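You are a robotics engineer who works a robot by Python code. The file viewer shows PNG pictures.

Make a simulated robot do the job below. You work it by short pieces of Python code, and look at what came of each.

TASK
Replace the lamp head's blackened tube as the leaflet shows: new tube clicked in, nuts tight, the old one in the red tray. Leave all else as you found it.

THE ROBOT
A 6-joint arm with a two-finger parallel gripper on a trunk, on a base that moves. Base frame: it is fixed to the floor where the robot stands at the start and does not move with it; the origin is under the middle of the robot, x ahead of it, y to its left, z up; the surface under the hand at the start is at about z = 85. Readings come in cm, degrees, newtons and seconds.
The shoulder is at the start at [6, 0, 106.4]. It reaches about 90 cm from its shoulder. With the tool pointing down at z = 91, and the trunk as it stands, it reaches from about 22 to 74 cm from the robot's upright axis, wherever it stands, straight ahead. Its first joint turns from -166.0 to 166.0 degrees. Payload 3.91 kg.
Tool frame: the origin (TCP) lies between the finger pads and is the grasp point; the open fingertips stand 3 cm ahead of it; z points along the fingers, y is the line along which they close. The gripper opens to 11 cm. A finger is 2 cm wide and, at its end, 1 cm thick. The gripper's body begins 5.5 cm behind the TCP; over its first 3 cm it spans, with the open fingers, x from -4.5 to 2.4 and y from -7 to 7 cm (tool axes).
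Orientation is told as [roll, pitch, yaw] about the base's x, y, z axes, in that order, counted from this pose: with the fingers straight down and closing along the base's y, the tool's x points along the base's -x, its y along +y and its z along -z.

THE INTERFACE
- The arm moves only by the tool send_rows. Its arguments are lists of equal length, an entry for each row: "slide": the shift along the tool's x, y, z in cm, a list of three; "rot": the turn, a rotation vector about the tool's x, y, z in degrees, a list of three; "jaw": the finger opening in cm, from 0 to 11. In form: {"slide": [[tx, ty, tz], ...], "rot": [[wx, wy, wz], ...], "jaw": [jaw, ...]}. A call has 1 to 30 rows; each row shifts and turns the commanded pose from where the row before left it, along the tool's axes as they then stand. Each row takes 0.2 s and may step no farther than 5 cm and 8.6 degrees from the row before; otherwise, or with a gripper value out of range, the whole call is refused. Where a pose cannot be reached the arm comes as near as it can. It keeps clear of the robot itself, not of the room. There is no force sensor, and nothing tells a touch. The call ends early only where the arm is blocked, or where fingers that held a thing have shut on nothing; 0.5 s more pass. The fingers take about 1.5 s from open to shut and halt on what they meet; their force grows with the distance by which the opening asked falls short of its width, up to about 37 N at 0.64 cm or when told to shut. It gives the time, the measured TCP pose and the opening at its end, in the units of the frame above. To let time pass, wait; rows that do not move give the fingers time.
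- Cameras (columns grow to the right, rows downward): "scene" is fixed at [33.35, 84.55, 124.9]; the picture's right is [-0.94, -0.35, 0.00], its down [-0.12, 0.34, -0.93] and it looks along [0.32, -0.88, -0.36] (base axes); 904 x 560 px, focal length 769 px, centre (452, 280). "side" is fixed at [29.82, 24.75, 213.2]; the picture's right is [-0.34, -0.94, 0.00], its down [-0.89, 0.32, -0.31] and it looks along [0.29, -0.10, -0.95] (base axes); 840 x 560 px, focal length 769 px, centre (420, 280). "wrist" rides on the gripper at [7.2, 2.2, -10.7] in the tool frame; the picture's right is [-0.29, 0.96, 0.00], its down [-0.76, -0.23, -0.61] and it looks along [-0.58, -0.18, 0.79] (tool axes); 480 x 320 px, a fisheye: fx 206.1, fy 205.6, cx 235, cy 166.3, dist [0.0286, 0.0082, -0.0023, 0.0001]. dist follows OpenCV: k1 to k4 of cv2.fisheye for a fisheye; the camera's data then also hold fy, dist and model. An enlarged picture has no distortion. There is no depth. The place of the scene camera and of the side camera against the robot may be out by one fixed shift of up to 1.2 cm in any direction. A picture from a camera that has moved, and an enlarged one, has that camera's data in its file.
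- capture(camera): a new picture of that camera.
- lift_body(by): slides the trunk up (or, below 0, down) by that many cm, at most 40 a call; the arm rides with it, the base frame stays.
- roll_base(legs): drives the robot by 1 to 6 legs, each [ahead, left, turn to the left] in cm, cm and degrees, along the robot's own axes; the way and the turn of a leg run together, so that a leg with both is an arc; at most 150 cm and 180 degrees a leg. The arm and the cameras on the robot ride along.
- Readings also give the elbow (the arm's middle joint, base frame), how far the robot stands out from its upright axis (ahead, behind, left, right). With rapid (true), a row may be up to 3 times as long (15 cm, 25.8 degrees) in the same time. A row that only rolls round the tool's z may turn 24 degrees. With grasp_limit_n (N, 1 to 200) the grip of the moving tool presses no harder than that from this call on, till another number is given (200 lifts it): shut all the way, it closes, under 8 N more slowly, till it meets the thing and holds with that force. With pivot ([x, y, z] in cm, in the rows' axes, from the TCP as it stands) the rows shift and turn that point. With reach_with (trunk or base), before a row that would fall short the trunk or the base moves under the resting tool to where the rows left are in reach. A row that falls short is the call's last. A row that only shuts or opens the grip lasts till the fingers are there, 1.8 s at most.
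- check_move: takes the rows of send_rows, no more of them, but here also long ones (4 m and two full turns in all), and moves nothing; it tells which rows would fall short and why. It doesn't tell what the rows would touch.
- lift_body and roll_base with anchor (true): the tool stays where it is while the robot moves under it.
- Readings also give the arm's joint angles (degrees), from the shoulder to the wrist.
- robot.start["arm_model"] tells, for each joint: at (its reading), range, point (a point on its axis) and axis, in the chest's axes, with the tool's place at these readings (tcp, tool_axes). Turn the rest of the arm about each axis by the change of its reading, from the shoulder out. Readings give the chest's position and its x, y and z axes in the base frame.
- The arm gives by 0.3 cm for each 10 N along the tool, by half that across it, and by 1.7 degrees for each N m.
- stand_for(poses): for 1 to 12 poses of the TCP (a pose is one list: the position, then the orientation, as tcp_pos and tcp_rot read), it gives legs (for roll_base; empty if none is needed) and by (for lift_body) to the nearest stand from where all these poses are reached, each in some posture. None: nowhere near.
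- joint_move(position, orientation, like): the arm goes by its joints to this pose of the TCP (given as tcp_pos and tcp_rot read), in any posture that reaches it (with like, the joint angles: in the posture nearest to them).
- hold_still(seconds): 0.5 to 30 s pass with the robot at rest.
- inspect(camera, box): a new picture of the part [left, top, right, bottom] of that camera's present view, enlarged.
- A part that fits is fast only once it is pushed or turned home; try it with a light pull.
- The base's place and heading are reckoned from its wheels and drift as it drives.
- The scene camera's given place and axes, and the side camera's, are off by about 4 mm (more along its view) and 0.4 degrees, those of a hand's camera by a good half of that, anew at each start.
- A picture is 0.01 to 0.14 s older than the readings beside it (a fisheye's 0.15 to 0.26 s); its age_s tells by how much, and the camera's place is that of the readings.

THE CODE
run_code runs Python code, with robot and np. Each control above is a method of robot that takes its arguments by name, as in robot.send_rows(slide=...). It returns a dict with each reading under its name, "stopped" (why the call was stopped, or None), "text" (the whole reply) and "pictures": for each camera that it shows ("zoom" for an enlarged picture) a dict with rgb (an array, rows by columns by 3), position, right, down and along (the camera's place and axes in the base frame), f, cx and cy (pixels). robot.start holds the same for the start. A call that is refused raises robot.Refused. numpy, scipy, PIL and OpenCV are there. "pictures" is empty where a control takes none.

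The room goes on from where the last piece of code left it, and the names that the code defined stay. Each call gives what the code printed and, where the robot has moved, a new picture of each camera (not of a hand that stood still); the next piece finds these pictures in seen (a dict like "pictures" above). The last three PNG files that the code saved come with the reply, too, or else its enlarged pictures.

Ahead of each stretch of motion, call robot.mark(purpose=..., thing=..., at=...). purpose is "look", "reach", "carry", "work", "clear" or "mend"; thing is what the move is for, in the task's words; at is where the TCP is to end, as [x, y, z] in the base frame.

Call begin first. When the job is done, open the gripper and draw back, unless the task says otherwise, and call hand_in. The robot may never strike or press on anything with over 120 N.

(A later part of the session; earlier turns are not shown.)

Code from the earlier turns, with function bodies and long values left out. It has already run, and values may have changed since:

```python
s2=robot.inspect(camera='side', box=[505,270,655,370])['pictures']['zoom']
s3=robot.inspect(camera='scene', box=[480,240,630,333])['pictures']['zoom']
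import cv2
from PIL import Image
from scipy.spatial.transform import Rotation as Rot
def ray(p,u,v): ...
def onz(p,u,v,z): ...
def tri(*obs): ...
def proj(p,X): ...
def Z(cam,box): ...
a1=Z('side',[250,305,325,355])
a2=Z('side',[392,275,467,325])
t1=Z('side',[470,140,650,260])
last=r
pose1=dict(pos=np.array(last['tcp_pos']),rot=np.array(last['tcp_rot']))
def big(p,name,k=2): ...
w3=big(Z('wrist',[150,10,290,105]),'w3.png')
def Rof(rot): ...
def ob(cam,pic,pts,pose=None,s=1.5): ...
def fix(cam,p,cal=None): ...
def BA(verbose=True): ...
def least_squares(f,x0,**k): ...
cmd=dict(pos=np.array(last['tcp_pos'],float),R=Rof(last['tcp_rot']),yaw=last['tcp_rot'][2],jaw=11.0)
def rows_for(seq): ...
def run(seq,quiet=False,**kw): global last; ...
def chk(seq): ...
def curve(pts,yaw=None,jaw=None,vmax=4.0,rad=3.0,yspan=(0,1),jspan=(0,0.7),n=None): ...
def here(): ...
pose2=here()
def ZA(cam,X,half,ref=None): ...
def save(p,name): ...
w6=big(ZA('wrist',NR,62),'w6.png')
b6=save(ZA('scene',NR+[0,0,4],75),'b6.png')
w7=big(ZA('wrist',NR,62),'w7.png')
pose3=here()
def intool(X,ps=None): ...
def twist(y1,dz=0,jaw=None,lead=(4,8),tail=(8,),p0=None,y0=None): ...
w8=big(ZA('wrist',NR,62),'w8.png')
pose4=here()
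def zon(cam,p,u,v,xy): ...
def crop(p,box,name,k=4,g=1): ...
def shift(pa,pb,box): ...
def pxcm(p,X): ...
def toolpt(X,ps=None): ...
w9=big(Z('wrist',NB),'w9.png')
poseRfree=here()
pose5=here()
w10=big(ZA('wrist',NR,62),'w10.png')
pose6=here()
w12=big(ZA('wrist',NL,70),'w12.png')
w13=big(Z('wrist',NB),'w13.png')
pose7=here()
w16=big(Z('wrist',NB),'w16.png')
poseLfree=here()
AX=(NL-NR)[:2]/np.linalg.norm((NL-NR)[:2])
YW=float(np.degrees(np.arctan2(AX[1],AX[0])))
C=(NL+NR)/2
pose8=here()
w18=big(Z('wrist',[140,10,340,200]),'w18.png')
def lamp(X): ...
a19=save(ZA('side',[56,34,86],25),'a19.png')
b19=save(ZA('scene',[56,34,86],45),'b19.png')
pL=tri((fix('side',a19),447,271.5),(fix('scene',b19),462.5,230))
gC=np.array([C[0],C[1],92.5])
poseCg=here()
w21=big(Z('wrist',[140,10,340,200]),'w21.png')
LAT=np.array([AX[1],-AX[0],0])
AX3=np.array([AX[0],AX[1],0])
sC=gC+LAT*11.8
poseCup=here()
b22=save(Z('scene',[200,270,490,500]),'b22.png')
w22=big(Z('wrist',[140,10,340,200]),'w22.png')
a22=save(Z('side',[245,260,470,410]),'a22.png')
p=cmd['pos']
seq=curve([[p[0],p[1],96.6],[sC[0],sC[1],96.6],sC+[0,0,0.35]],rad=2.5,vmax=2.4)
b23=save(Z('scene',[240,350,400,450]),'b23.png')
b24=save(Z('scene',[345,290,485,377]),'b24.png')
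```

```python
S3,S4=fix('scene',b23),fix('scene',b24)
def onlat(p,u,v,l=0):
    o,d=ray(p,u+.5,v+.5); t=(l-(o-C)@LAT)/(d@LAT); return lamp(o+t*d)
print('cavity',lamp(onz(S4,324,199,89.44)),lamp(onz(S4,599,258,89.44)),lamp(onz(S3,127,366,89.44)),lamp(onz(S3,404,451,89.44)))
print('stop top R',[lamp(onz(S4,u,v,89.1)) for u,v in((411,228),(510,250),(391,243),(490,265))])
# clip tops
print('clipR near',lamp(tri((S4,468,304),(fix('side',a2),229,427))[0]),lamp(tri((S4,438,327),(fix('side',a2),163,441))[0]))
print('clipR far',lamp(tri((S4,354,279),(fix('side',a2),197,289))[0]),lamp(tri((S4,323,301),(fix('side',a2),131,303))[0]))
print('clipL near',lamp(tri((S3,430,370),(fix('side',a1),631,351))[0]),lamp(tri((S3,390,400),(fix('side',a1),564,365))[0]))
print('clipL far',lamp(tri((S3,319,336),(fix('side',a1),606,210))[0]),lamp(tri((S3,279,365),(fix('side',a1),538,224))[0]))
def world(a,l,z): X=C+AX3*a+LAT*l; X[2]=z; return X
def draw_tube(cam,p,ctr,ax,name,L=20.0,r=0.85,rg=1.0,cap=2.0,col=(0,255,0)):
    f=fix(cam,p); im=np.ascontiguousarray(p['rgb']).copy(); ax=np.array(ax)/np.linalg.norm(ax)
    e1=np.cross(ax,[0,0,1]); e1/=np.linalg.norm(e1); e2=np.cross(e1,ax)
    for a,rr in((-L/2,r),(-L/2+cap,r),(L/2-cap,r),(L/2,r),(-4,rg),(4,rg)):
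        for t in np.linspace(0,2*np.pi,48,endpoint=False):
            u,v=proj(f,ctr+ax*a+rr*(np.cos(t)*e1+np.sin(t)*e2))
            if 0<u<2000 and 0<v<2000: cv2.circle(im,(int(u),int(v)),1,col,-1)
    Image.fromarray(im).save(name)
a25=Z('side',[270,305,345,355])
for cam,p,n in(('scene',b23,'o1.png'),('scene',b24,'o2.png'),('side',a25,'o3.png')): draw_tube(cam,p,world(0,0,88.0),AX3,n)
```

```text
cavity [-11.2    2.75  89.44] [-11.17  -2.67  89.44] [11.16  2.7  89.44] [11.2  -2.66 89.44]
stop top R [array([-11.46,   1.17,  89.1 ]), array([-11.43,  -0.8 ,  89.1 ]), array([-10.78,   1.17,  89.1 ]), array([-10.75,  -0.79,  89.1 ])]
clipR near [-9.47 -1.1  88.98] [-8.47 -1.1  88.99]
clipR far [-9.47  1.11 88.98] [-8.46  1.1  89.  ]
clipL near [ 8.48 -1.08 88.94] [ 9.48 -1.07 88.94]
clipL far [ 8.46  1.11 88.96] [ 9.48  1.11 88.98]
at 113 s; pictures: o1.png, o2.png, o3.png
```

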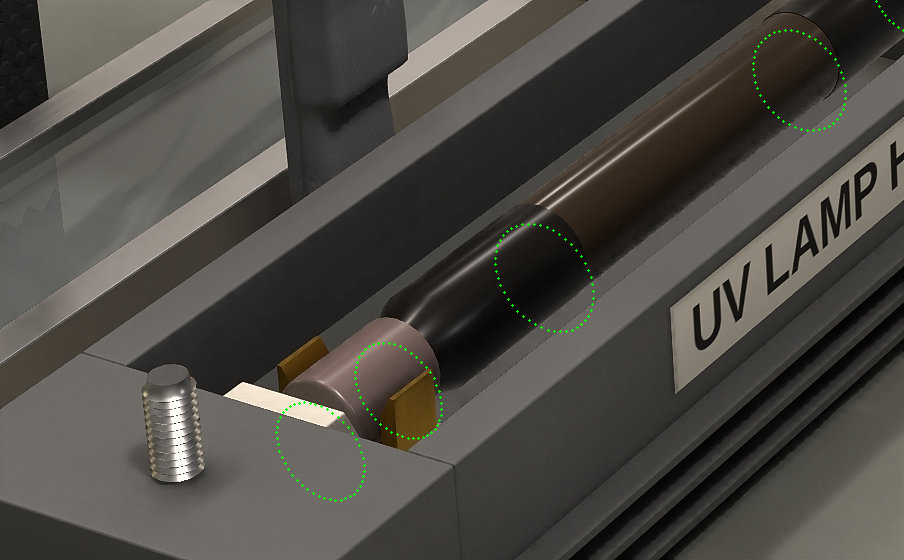

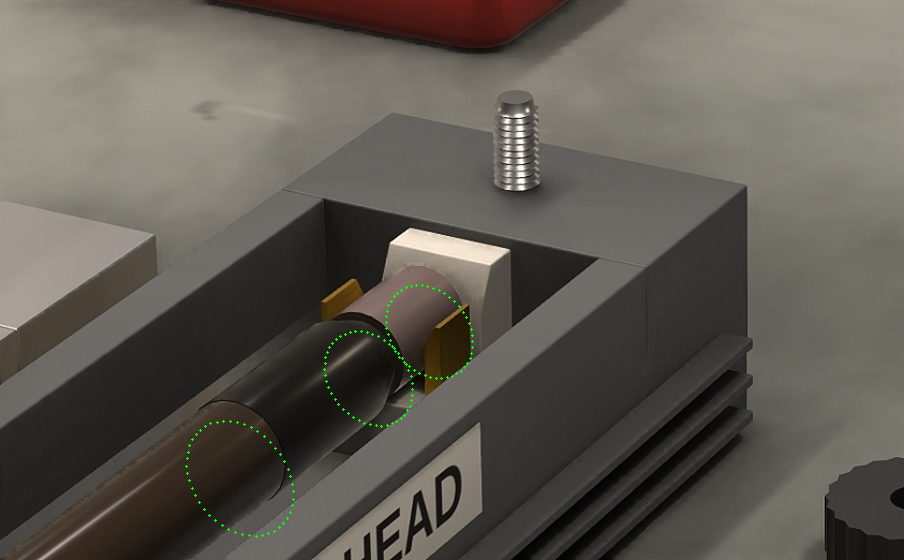

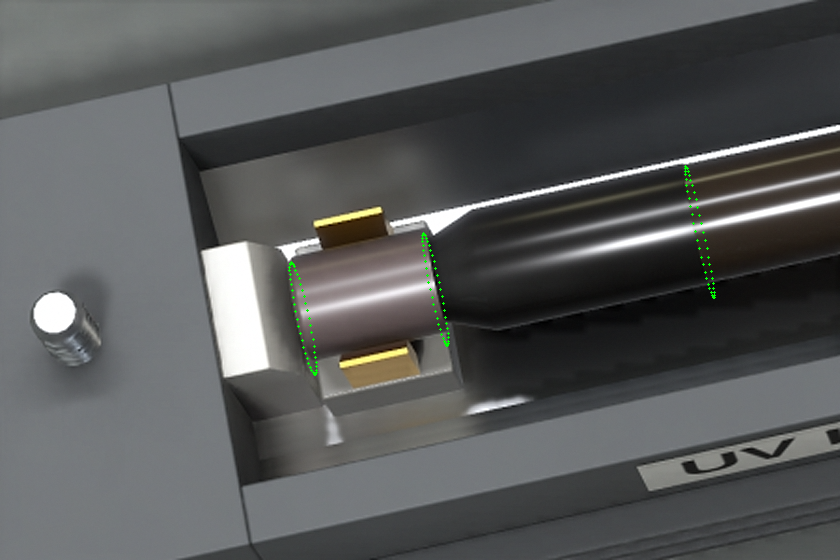

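```python
A5=fix('side',a25)
def onalong(p,u,v,a):
    o,d=ray(p,u+.5,v+.5); t=(a-(o-C)@AX3)/(d@AX3); return lamp(o+t*d)
print('refl top',onalong(A5,202,170,11.2),onlat(A5,202,170,2.7),onlat(S3,600,148,2.7))
print('refl low',[lamp(onz(A5,600,176,z)) for z in (86,86.5)])
print('stop',lamp(tri((A5,248,241),(S3,244,383))[0]),lamp(tri((A5,272,368),(S3,346,414))[0]))
for cam,p,n in(('scene',b24,'o2.png'),): draw_tube(cam,p,world(0,0,88.38),AX3,n,r=0.82,rg=0.95)
a26=Z('side',[510,285,645,375]); b26=Z('scene',[510,245,635,322])
e=tri((fix('side',s2),88.5,412.5),(fix('scene',s3),412.5,415.5)); print(e)
e2=onz(fix('side',s2),729,269,e[0][2]); print(e2,np.linalg.norm(e2-e[0]))
TN=(e[0]+e2)/2; TA=e[0]-e2; print(TN,np.degrees(np.arctan2(TA[1],TA[0])))
draw_tube('side',a26,TN,TA,'o1.png',r=0.82,rg=.95); draw_tube('scene',b26,TN,TA,'o3.png',r=0.82,rg=.95)
```

```text
refl top [11.2   2.92 86.88] [11.12  2.7  87.61] [-1.47  2.7  87.17]
refl low [array([ 5.43,  1.77, 86.  ]), array([ 5.39,  1.62, 86.5 ])]
stop [10.46  1.   89.22] [10.45 -0.97 89.2 ]
(array([51.38, -1.13, 87.57]), [0.004, 0.004])
[ 48.9  -20.87  87.57] 19.891701671740005
[ 50.14 -11.    87.57] 82.85199494007165
at 113 s; pictures: o2.png, o1.png, o3.png
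```

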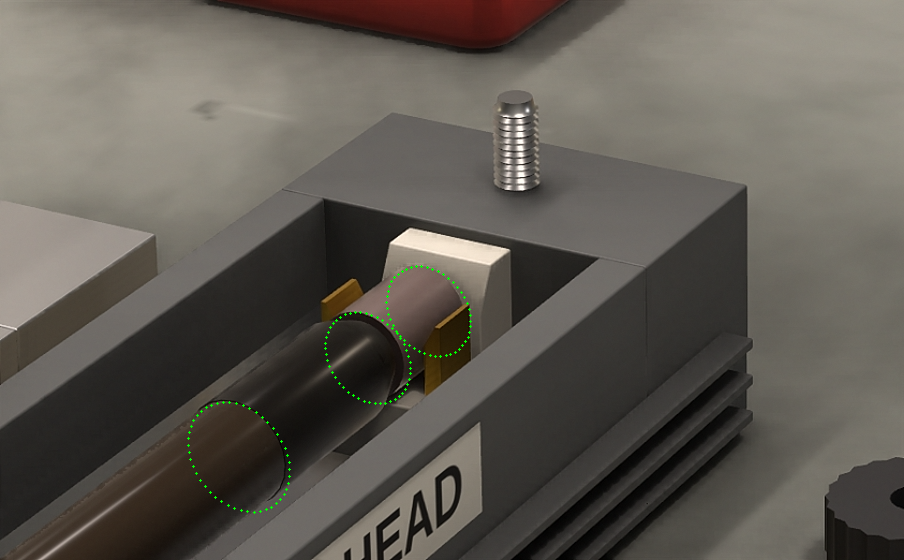

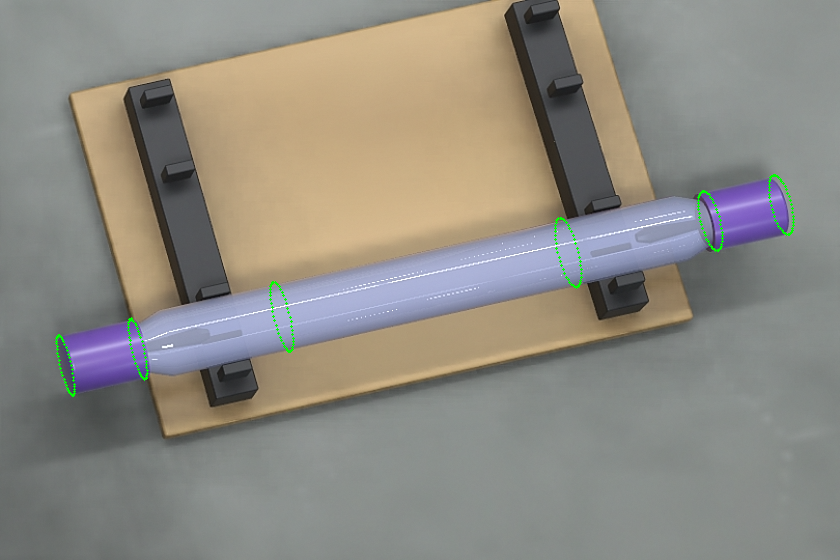

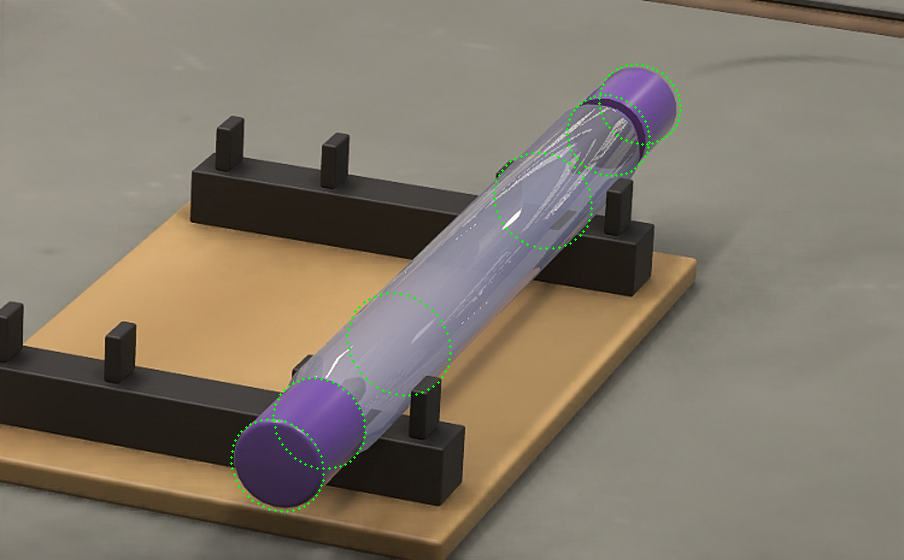

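```python
gT=world(0,0,90.38)+[0.06,0.1,0]
robot.mark(purpose='reach',thing='old blackened tube',at=list(gT))
seq=curve([[sC[0],sC[1],96.5],[gT[0],gT[1],96.5],[gT[0],gT[1],93.0]],jaw=2.7,rad=2.5,jspan=(0.25,0.7),vmax=2.8)
run(seq); pose9=here()
b27=save(ZA('scene',[C[0],C[1],90],45),'b27.png'); w27=big(Z('wrist',[140,10,340,200]),'w27.png')
```

```text
t 116.5 pos [64.27, 23.35, 93.01] err [-0.17 -0.16  0.01] rot [0.1, -0.1, 83.0] cmd yaw 82.9 w 2.71 j [-18.5, 41.8, 0.0, 83.8, 0.2, 54.4, -64.5]
at 116 s; pictures: scene, wrist, side, b27.png, w27.png
```

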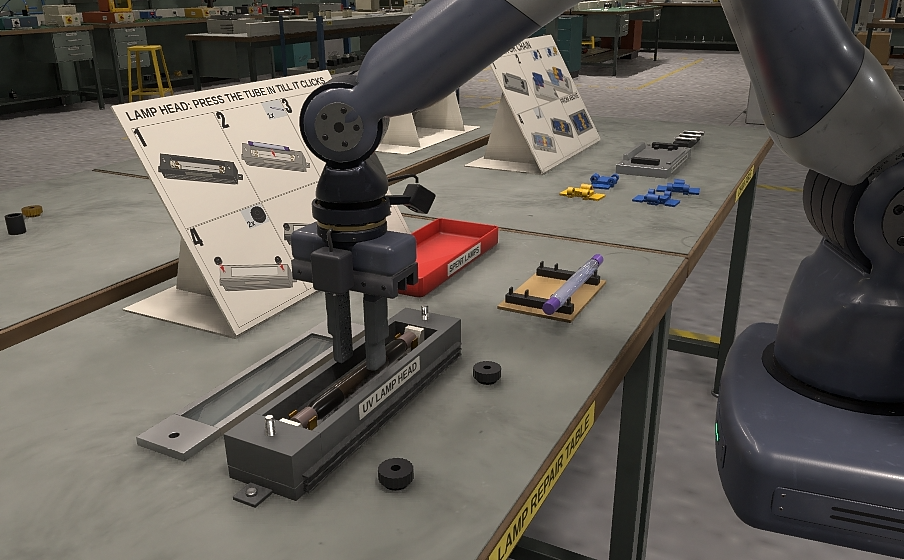

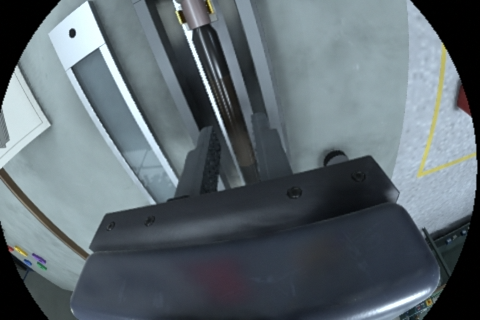

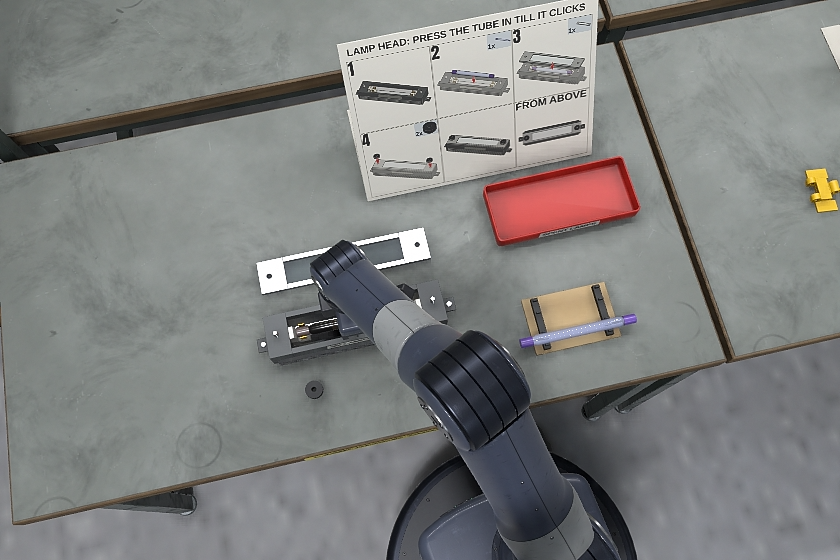

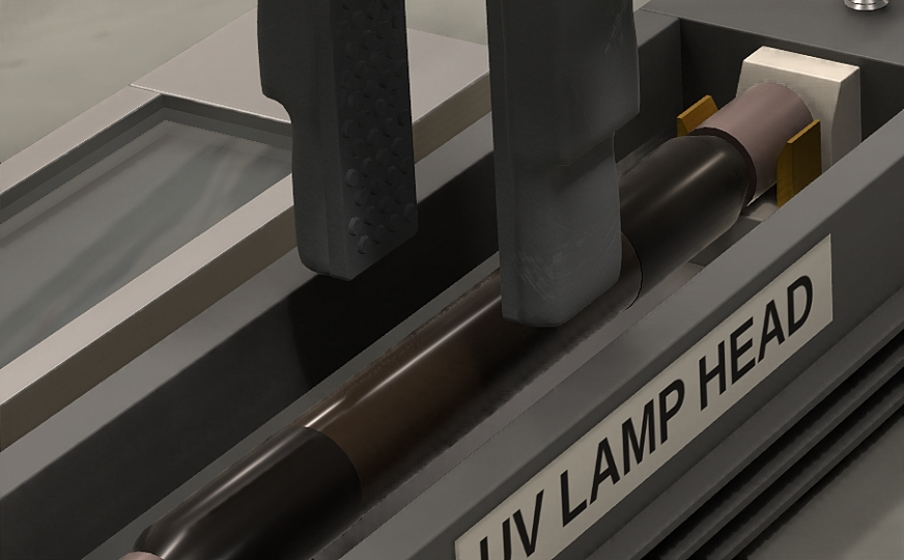

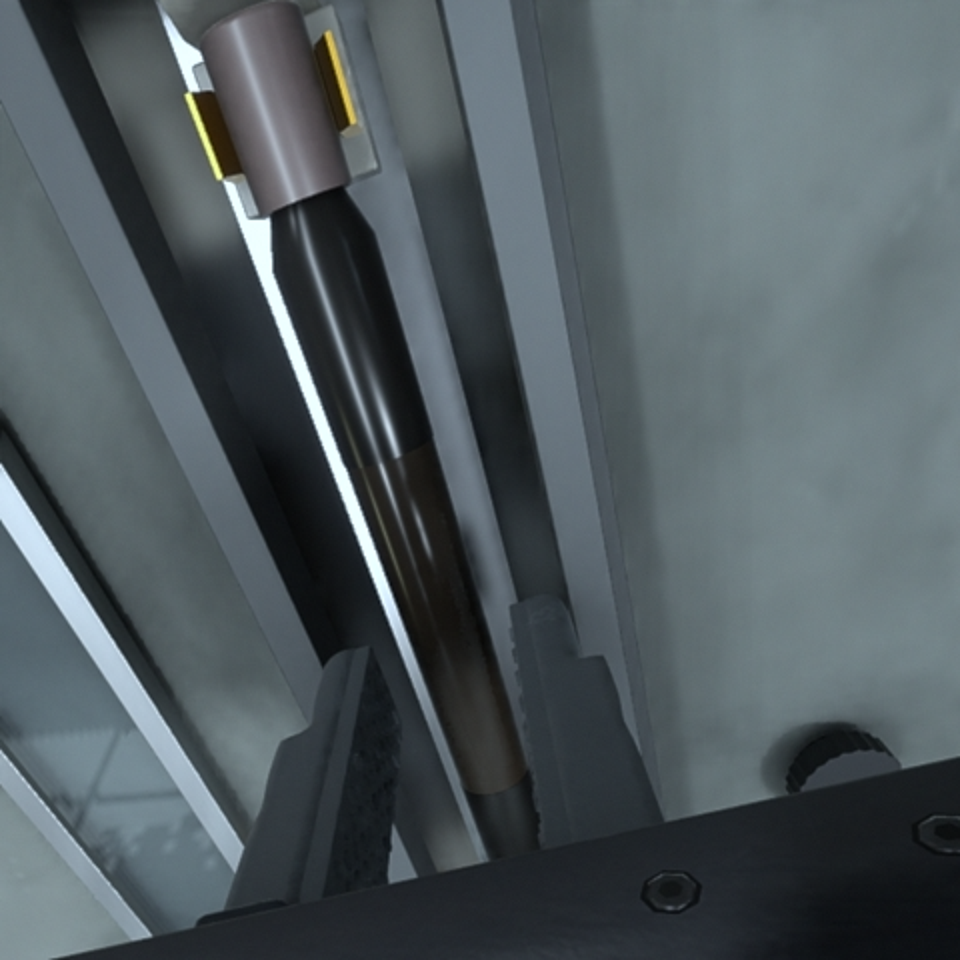

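```python
Wf=fix('wrist',w27)
for a,b in [((349,470),(434,444)),((468,790),(529,775))]:
    pa,pb=[intool(onz(Wf,u+.5,v+.5,88.38)) for u,v in(a,b)]; print(pa,pb,(pa+pb)/2)
for uv in [(187,94),(220,179),(329,32),(355,125)]: print('clip',intool(onz(Wf,*uv,88.98)))
for uv in [(322,668),(34,0),(441,0),(566,590)]: print('wall',intool(onz(Wf,*uv,89.44)))
print(lamp(last['tcp_pos']))
Sf=fix('scene',b27)
for k in ([-1,-1.35,3],[1,-1.35,3],[-1,1.35,3]): print(k,proj(Sf,toolpt(k)))
```

```text
[ 3.98 -1.02  4.62] [3.94 0.71 4.62] [ 3.96 -0.16  4.62]
[-4.3  -0.98  4.64] [-4.29  0.66  4.64] [-4.29 -0.16  4.64]
clip [ 9.61 -1.25  4.01]
clip [ 8.61 -1.24  4.01]
clip [9.6  0.97 4.01]
clip [8.59 0.96 4.02]
wall [ 0.61 -2.87  3.56]
wall [10.94 -2.64  3.55]
wall [9.37 2.55 3.56]
wall [0.8  2.51 3.57]
[-0.07 -0.1  93.01]
[-1, -1.35, 3] [356.24 288.63]
[1, -1.35, 3] [428.35 236.77]
[-1, 1.35, 3] [501.81 324.3 ]
at 116 s; pictures: none, as the robot has not moved
```

```python
gT=gT+LAT*0.12; gT[2]=90.42
robot.mark(purpose='reach',thing='old blackened tube',at=list(gT))
run(curve([gT+[0,0,2.0],gT],vmax=0.9,rad=0.3)+[(gT,YW,0)],grasp_limit_n=22)
poseTg=here(); TB=[140,0,340,190]
b28=save(ZA('scene',[C[0],C[1],90],70),'b28.png'); w28=big(Z('wrist',TB),'w28.png')
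robot.mark(purpose='work',thing='old blackened tube (pull out of clips)',at=list(gT+[0,0,2.6]))
run([(gT+[0,0,z],YW,0) for z in (0.1,0.3,0.55,0.8,1.05,1.3,1.6,2.0,2.4,2.6)])
poseTup=here(); b29=save(ZA('scene',[C[0],C[1],90],70),'b29.png'); w29=big(Z('wrist',TB),'w29.png')
```

```text
t 118.4 pos [64.29, 23.27, 90.35] err [-0.27 -0.22 -0.07] rot [0.1, -0.1, 82.9] cmd yaw 82.9 w 1.7 j [-18.4, 44.7, 0.0, 84.2, 0.2, 51.1, -64.6]
t 120.7 pos [64.4, 23.27, 93.14] err [-0.16 -0.22  0.12] rot [-0.1, -0.1, 82.9] cmd yaw 82.9 w 1.7 j [-18.5, 41.9, 0.0, 83.5, 0.2, 54.4, -64.5]
at 121 s; pictures: scene, wrist, side, w28.png, b29.png, w29.png
```

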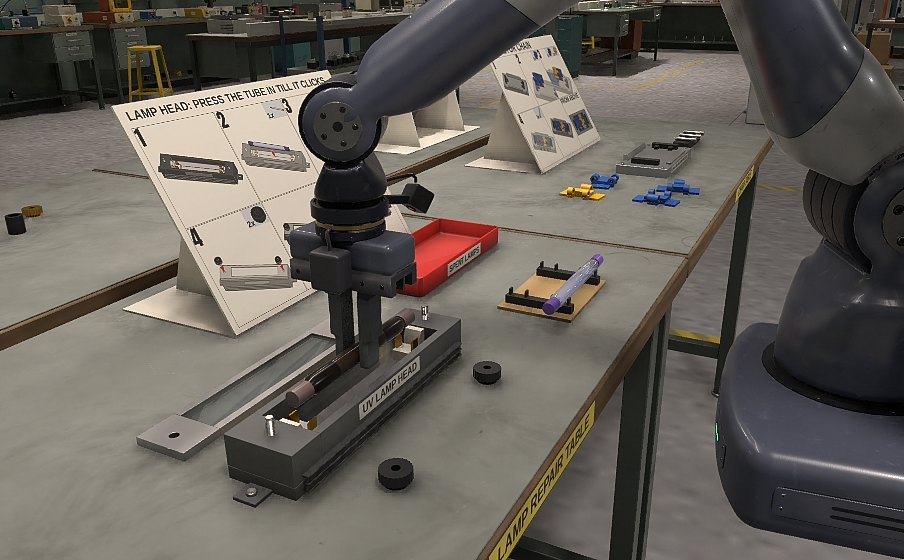

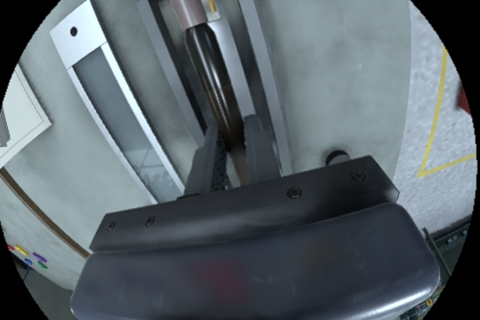

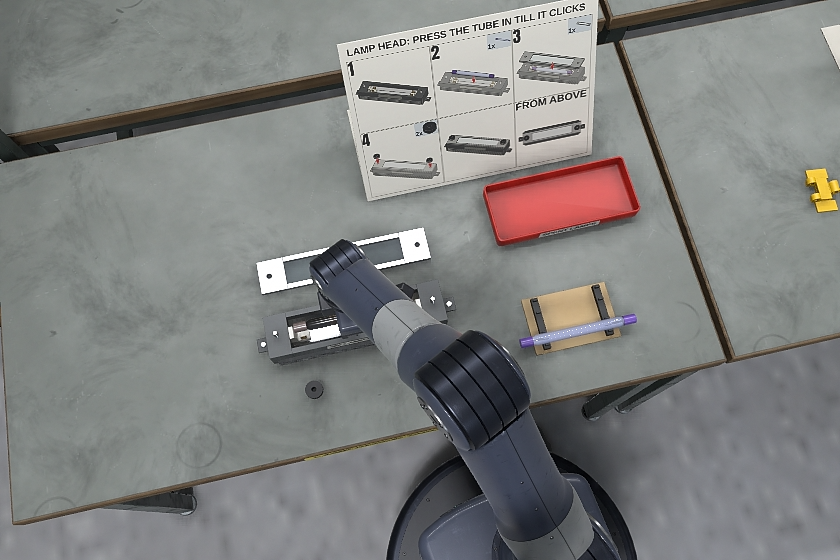

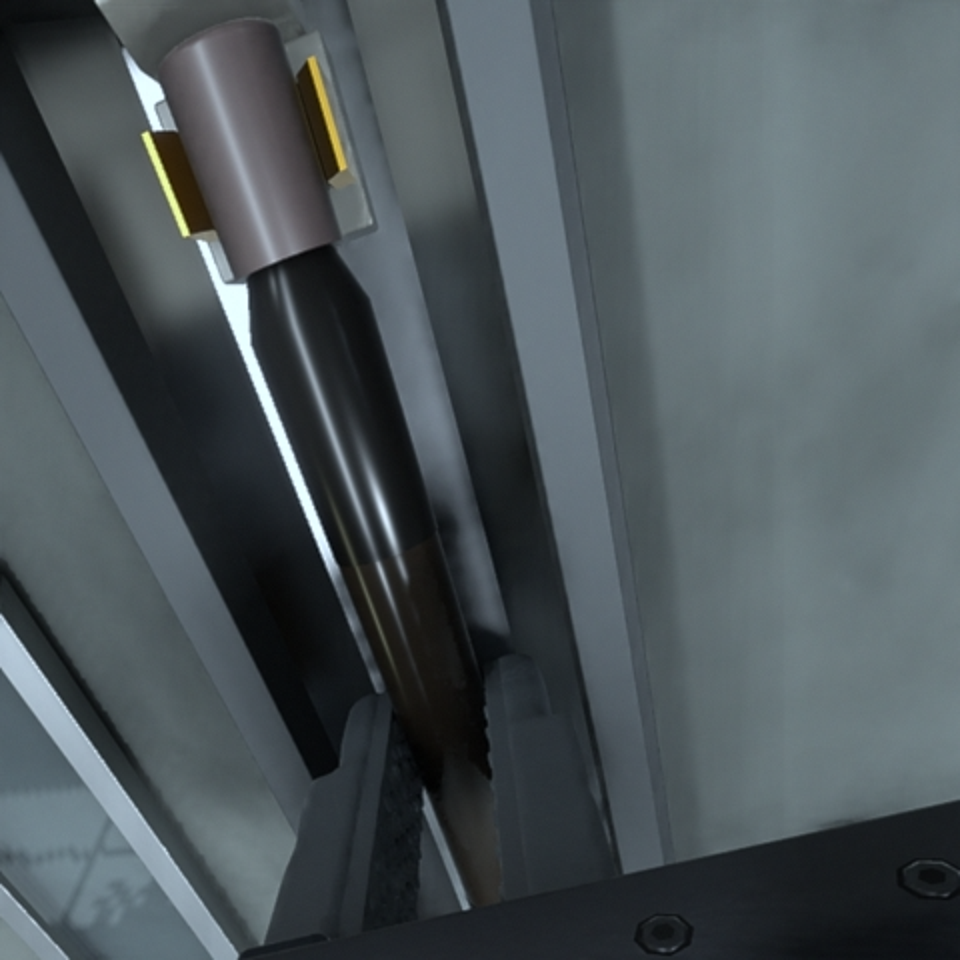

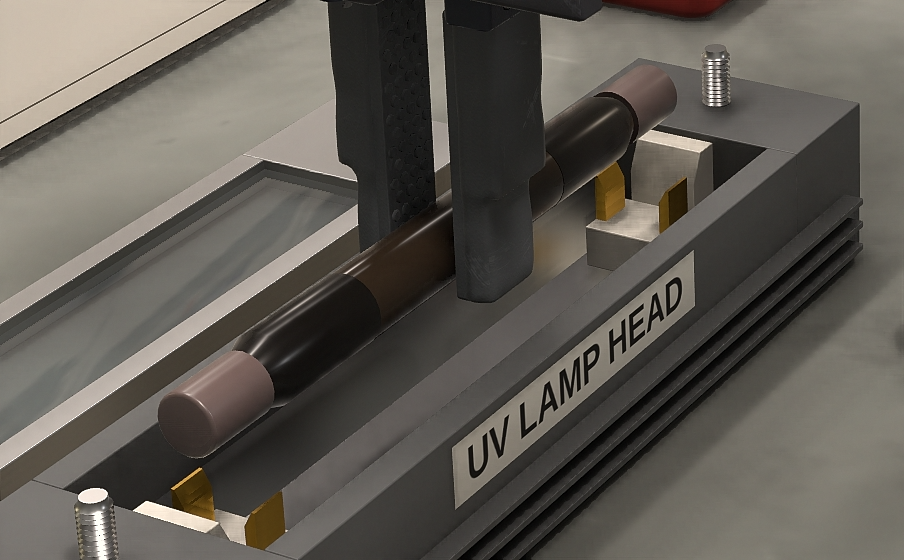

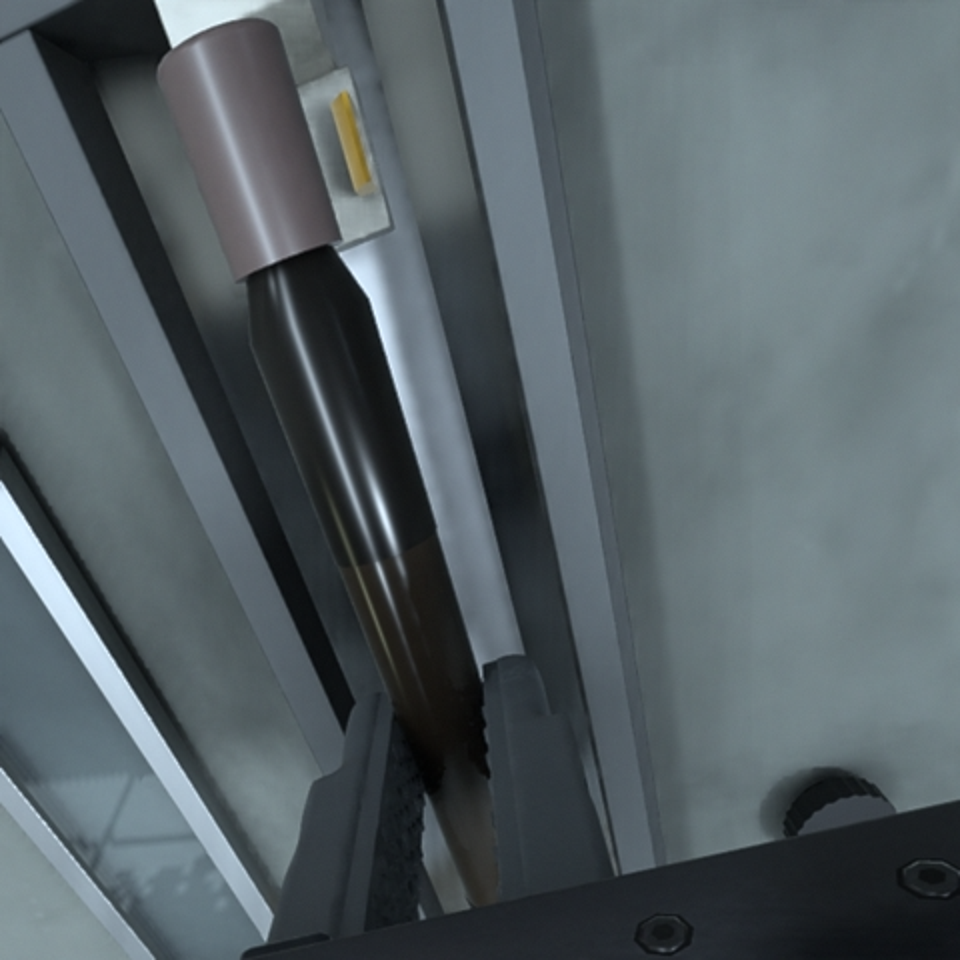

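```python
T1=fix('side',t1); B6=fix('scene',b6)
print(tri((T1,72,218),(B6,197,281)),tri((T1,789,322),(B6,727,135)),tri((T1,684,116),(B6,515,158)))
cs=[onz(T1,*uv,88.2) for uv in((62,214),(711,73),(798,326),(130,471))]; TC=np.mean(cs,0); print(cs,TC,np.degrees(np.arctan2(*(cs[0]-cs[1])[1::-1])))
sT=np.array([TC[0],TC[1],88.45])-LAT*0.8
p=cmd['pos']
seq=curve([[p[0],p[1],98.5],[sT[0],sT[1],98.5],sT+[0,0,0.9]],rad=3.5,vmax=4.2); print(len(seq)); chk(seq+[(sT,YW,0)])
```

```text
(array([79.75, -5.91, 88.22]), [0.011, 0.011]) (array([ 66.57, -29.64,  88.21]), [0.012, 0.012]) (array([ 76.61, -30.49,  85.91]), [0.004, 0.004])
[array([80.05, -5.61, 88.2 ]), array([ 77.06, -31.23,  88.2 ]), array([ 66.32, -29.89,  88.2 ]), array([69.47, -4.17, 88.2 ])] [ 73.22 -17.73  88.2 ] 83.34491097877034
21
every row is in reach
at 121 s; pictures: scene, wrist, side
```

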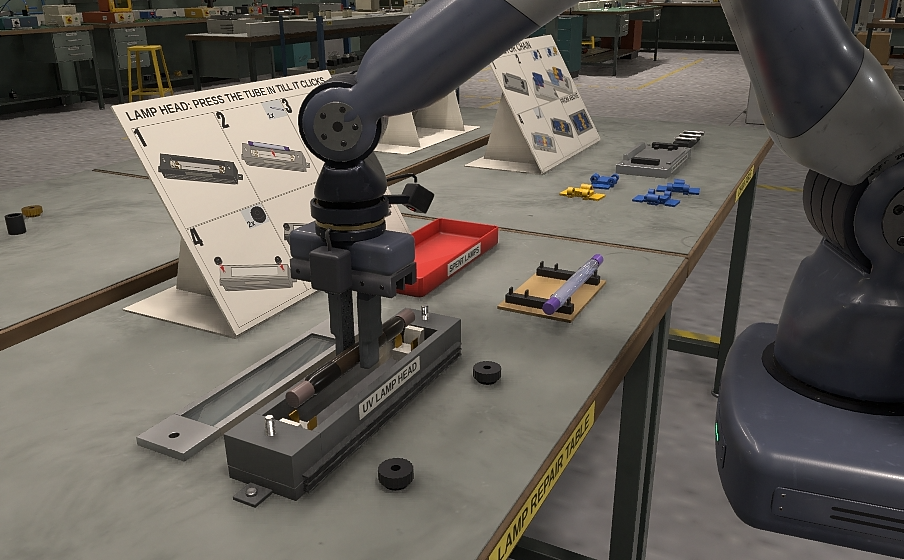

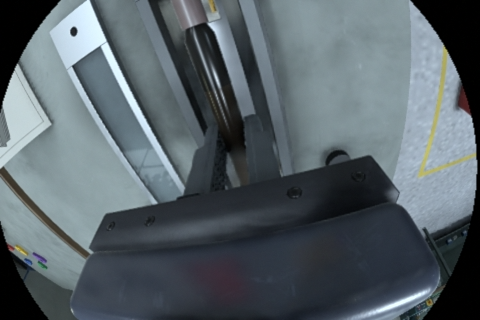

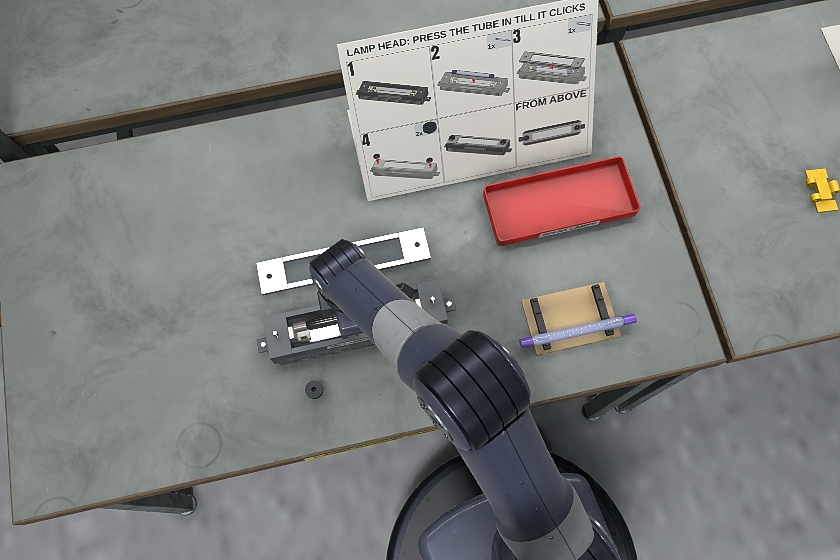

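```python
sT[2]=88.36
robot.mark(purpose='carry',thing='old blackened tube',at=list(sT))
run(seq+[(sT+[0,0,z],YW,0) for z in (0.65,0.35,0.12,0)])
b30=save(ZA('scene',sT-[0,0,1],50),'b30.png'); w30=big(Z('wrist',TB),'w30.png')
```

```text
t 126.7 pos [72.31, -17.73, 88.35] err [-0.12 -0.1  -0.01] rot [-0.2, 0.0, 83.0] cmd yaw 82.9 w 1.7 j [25.9, 60.9, 0.0, 55.7, 0.0, 63.3, -108.8]
at 127 s; pictures: scene, wrist, side, b30.png, w30.png
```

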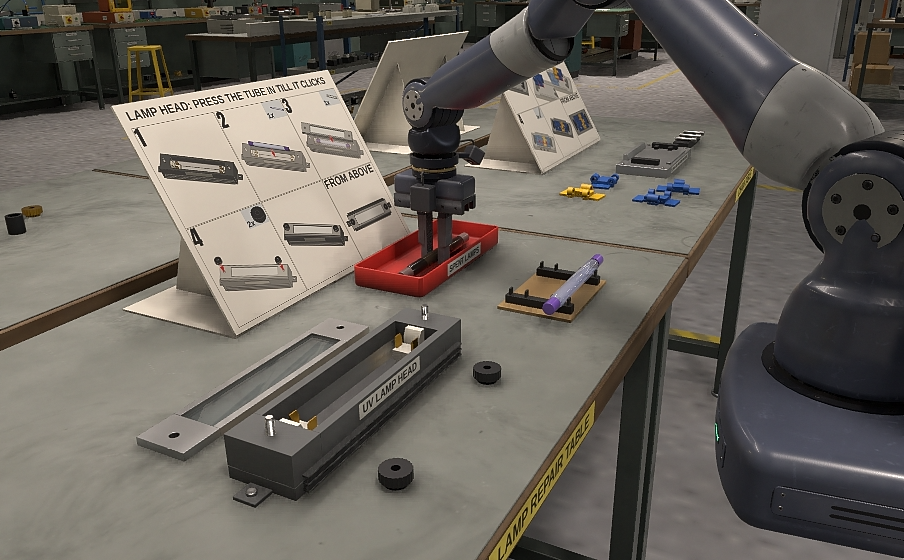

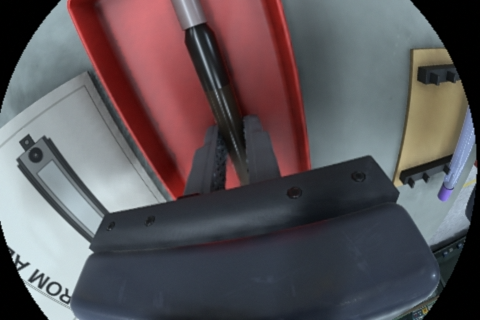

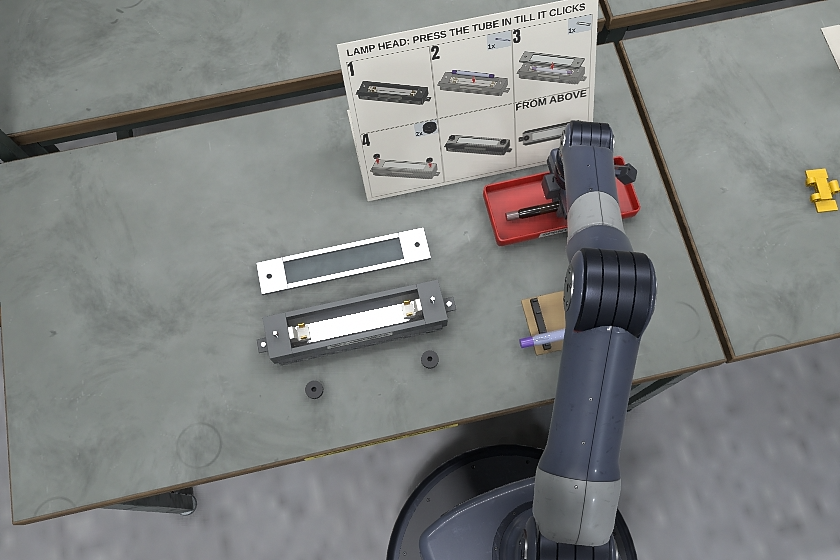

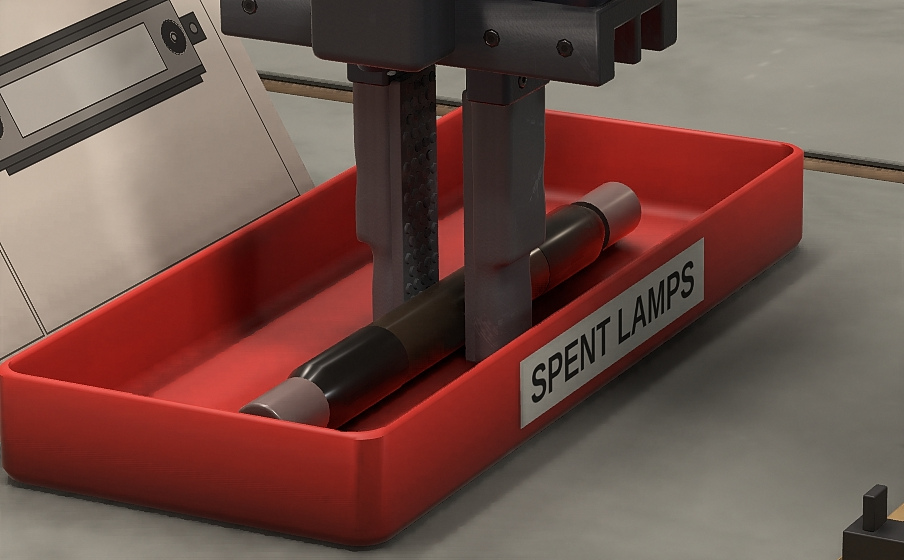

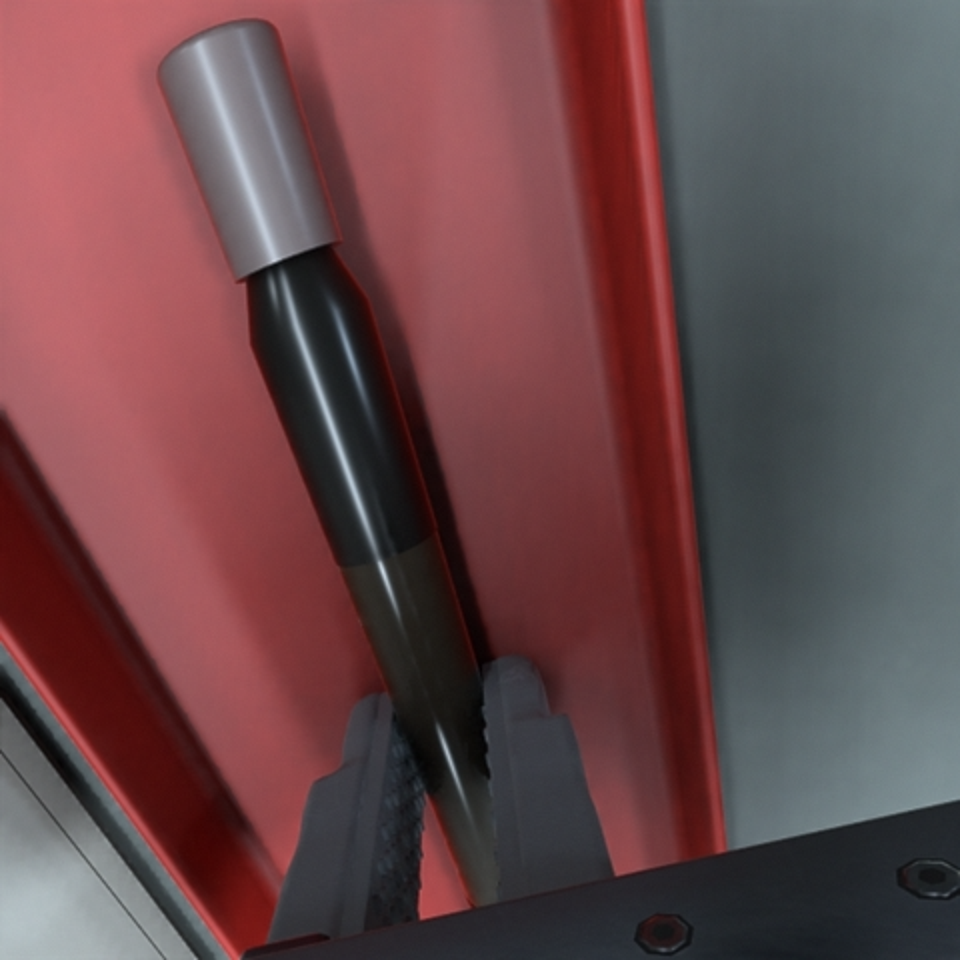

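```python
a31=Z('side',[392,334,467,384]); a32=Z('side',[235,250,310,300]); a33=Z('side',[378,220,453,270]); a34=Z('side',[385,280,460,330])
gN=np.array([TN[0]+0.12,TN[1]+0.1,89.56])
robot.mark(purpose='clear',thing='old blackened tube',at=[sT[0],sT[1],95])
run([(sT,YW,3.2)])
robot.mark(purpose='reach',thing='new tube',at=list(gN))
run(curve([[sT[0],sT[1],96],[gN[0],gN[1],96],[gN[0],gN[1],92.2]],rad=3,vmax=3.6))
pose10=here(); w35=big(Z('wrist',TB),'w35.png'); b35=save(ZA('scene',TN+[0,0,1.5],42),'b35.png')
draw_tube('wrist',w35,TN,TA,'o1.png',L=19.9,r=0.8,rg=0.9)
```

```text
t 127.5 pos [72.35, -17.56, 88.46] err [-0.08  0.07  0.1 ] rot [-0.1, 0.0, 83.0] cmd yaw 82.9 w 3.19 j [25.9, 60.9, 0.0, 55.8, 0.0, 63.3, -108.8]
t 130.9 pos [50.28, -10.96, 92.41] err [ 0.02 -0.06  0.21] rot [-0.2, 0.0, 83.0] cmd yaw 82.9 w 3.19 j [31.6, 30.2, 0.0, 106.6, 0.0, 43.1, -114.5]
at 131 s; pictures: scene, wrist, side, w35.png, b35.png, o1.png
```

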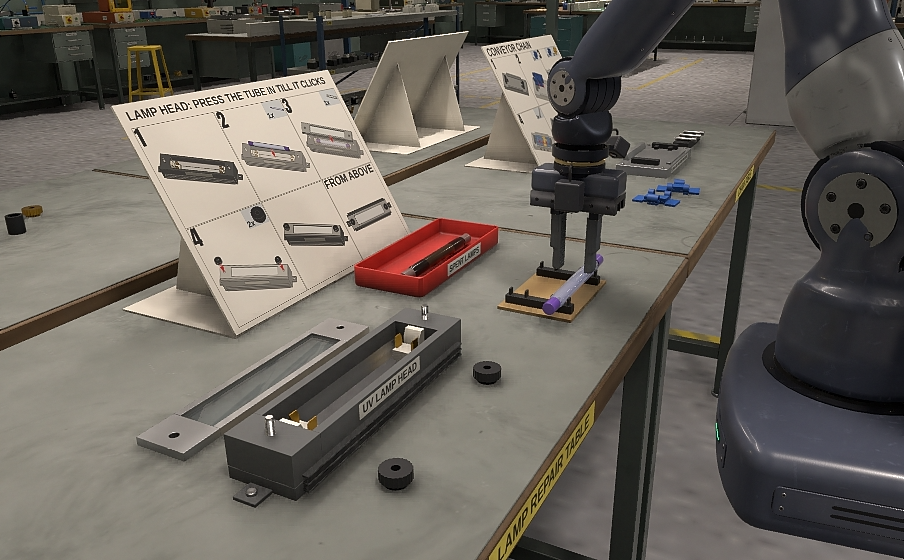

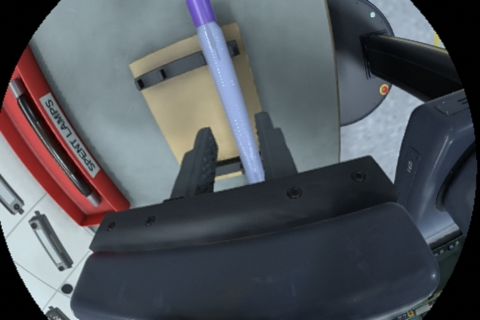

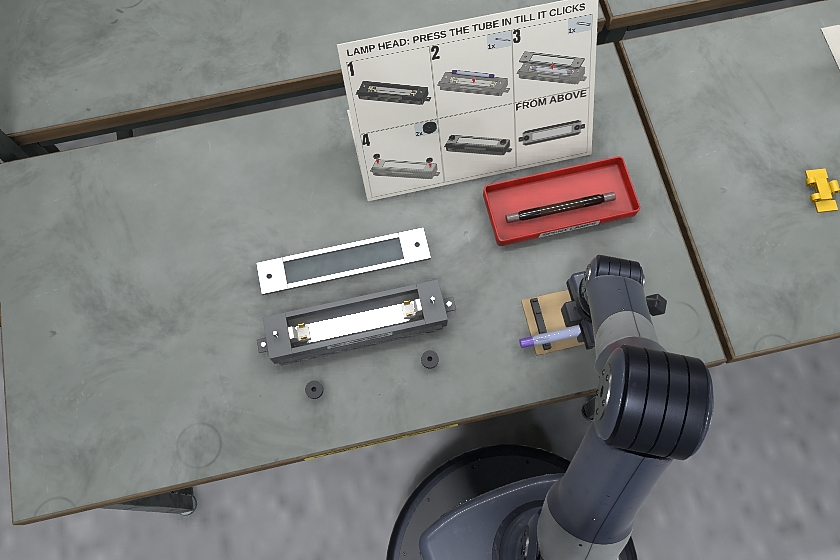

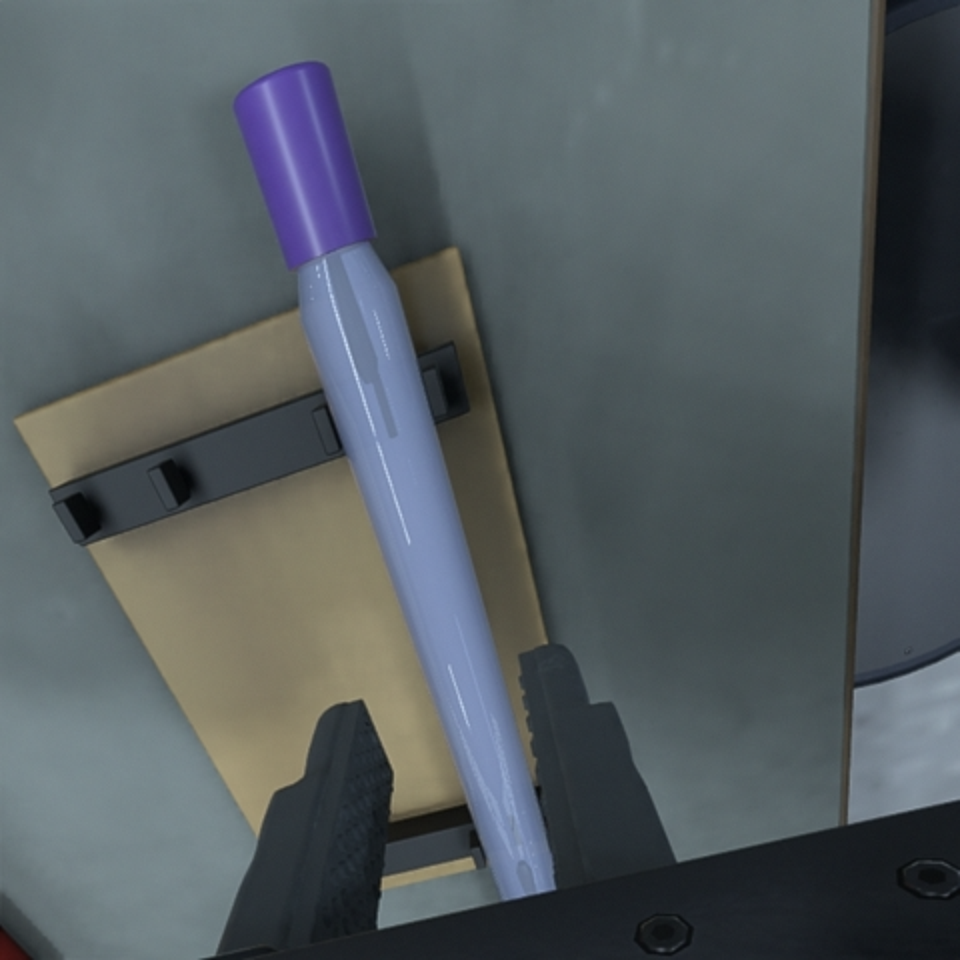

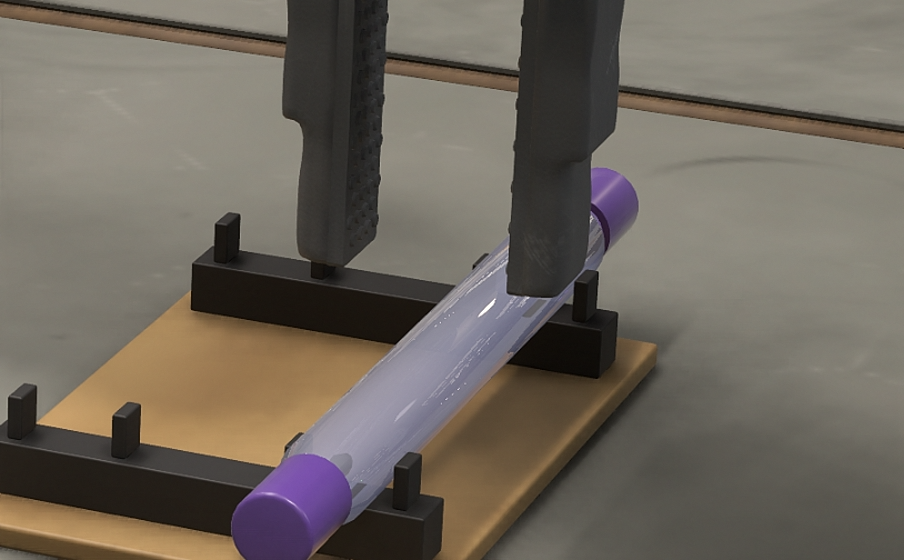

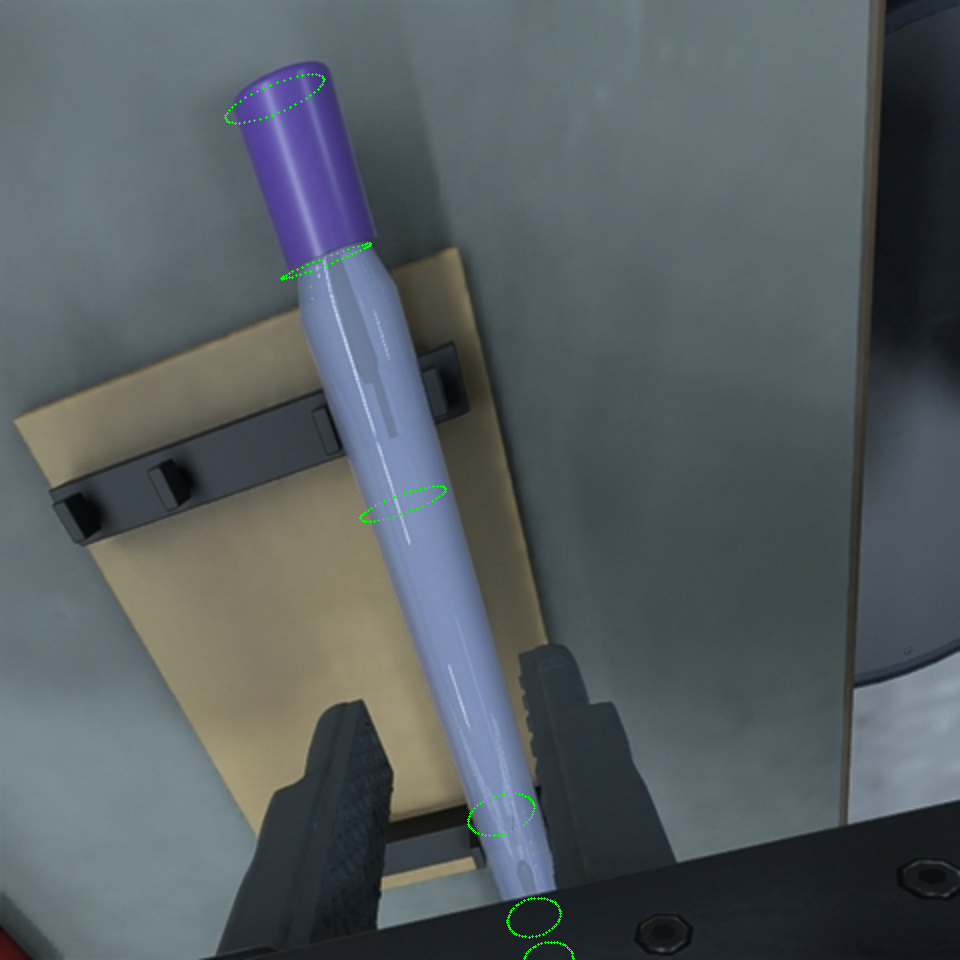

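```python
CAMT=np.array([7.2,2.2,-10.7])
# mean camera pose in the tool frame from all pictures so far
prs=[(w3,pose1),(w6,pose2),(w7,pose3),(w8,pose4),(w9,poseRfree),(w10,pose5),(w12,pose6),(w13,pose7),(w16,poseLfree),(w18,pose8),(w21,poseCg),(w22,poseCup),(w27,pose9),(w28,poseTg),(w29,poseTup),(w35,pose10)]
tt=np.array([intool(p['position'],ps) for p,ps in prs]); print(tt.mean(0),tt.std(0))
Ms=Rot.from_matrix([Rof(ps['rot']).T@np.array([p['right'],p['down'],p['along']]).T for p,ps in prs]); MT=Ms.mean().as_matrix(); print(np.degrees((Ms*Ms.mean().inv()).as_rotvec()).std(0))
def toolcam(p):
    q=dict(p); q['position']=tt.mean(0); q['right'],q['down'],q['along']=MT.T; return fix('wrist',q)
def campose(p):
    R=np.array([p['right'],p['down'],p['along']]).T@MT.T; return p['position']-R@tt.mean(0)
def mid(p,a,b,z): return (onz(toolcam(p),a[0]+.5,a[1]+.5,z)+onz(toolcam(p),b[0]+.5,b[1]+.5,z))/2
print('old',mid(w28,(235,281),(341,238),2.0),mid(w28,(341,567),(438,536),2.0),campose(w28),poseTg['pos'])
print('new',mid(w35,(288,269),(375,235),4.75),mid(w35,(472,815),(541,805),4.75),campose(w35))
```

```text
[  7.16   2.15 -10.61] [0.08 0.06 0.12]
[0.08 0.08 0.07]
old [ 7.89 -0.01  2.  ] [3.83 0.01 2.  ] [64.25 23.28 90.46] [64.29 23.27 90.35]
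new [7.97 0.29 4.75] [-3.95  0.3   4.75] [ 50.25 -11.07  92.38]
at 131 s; pictures: none, as the robot has not moved
```

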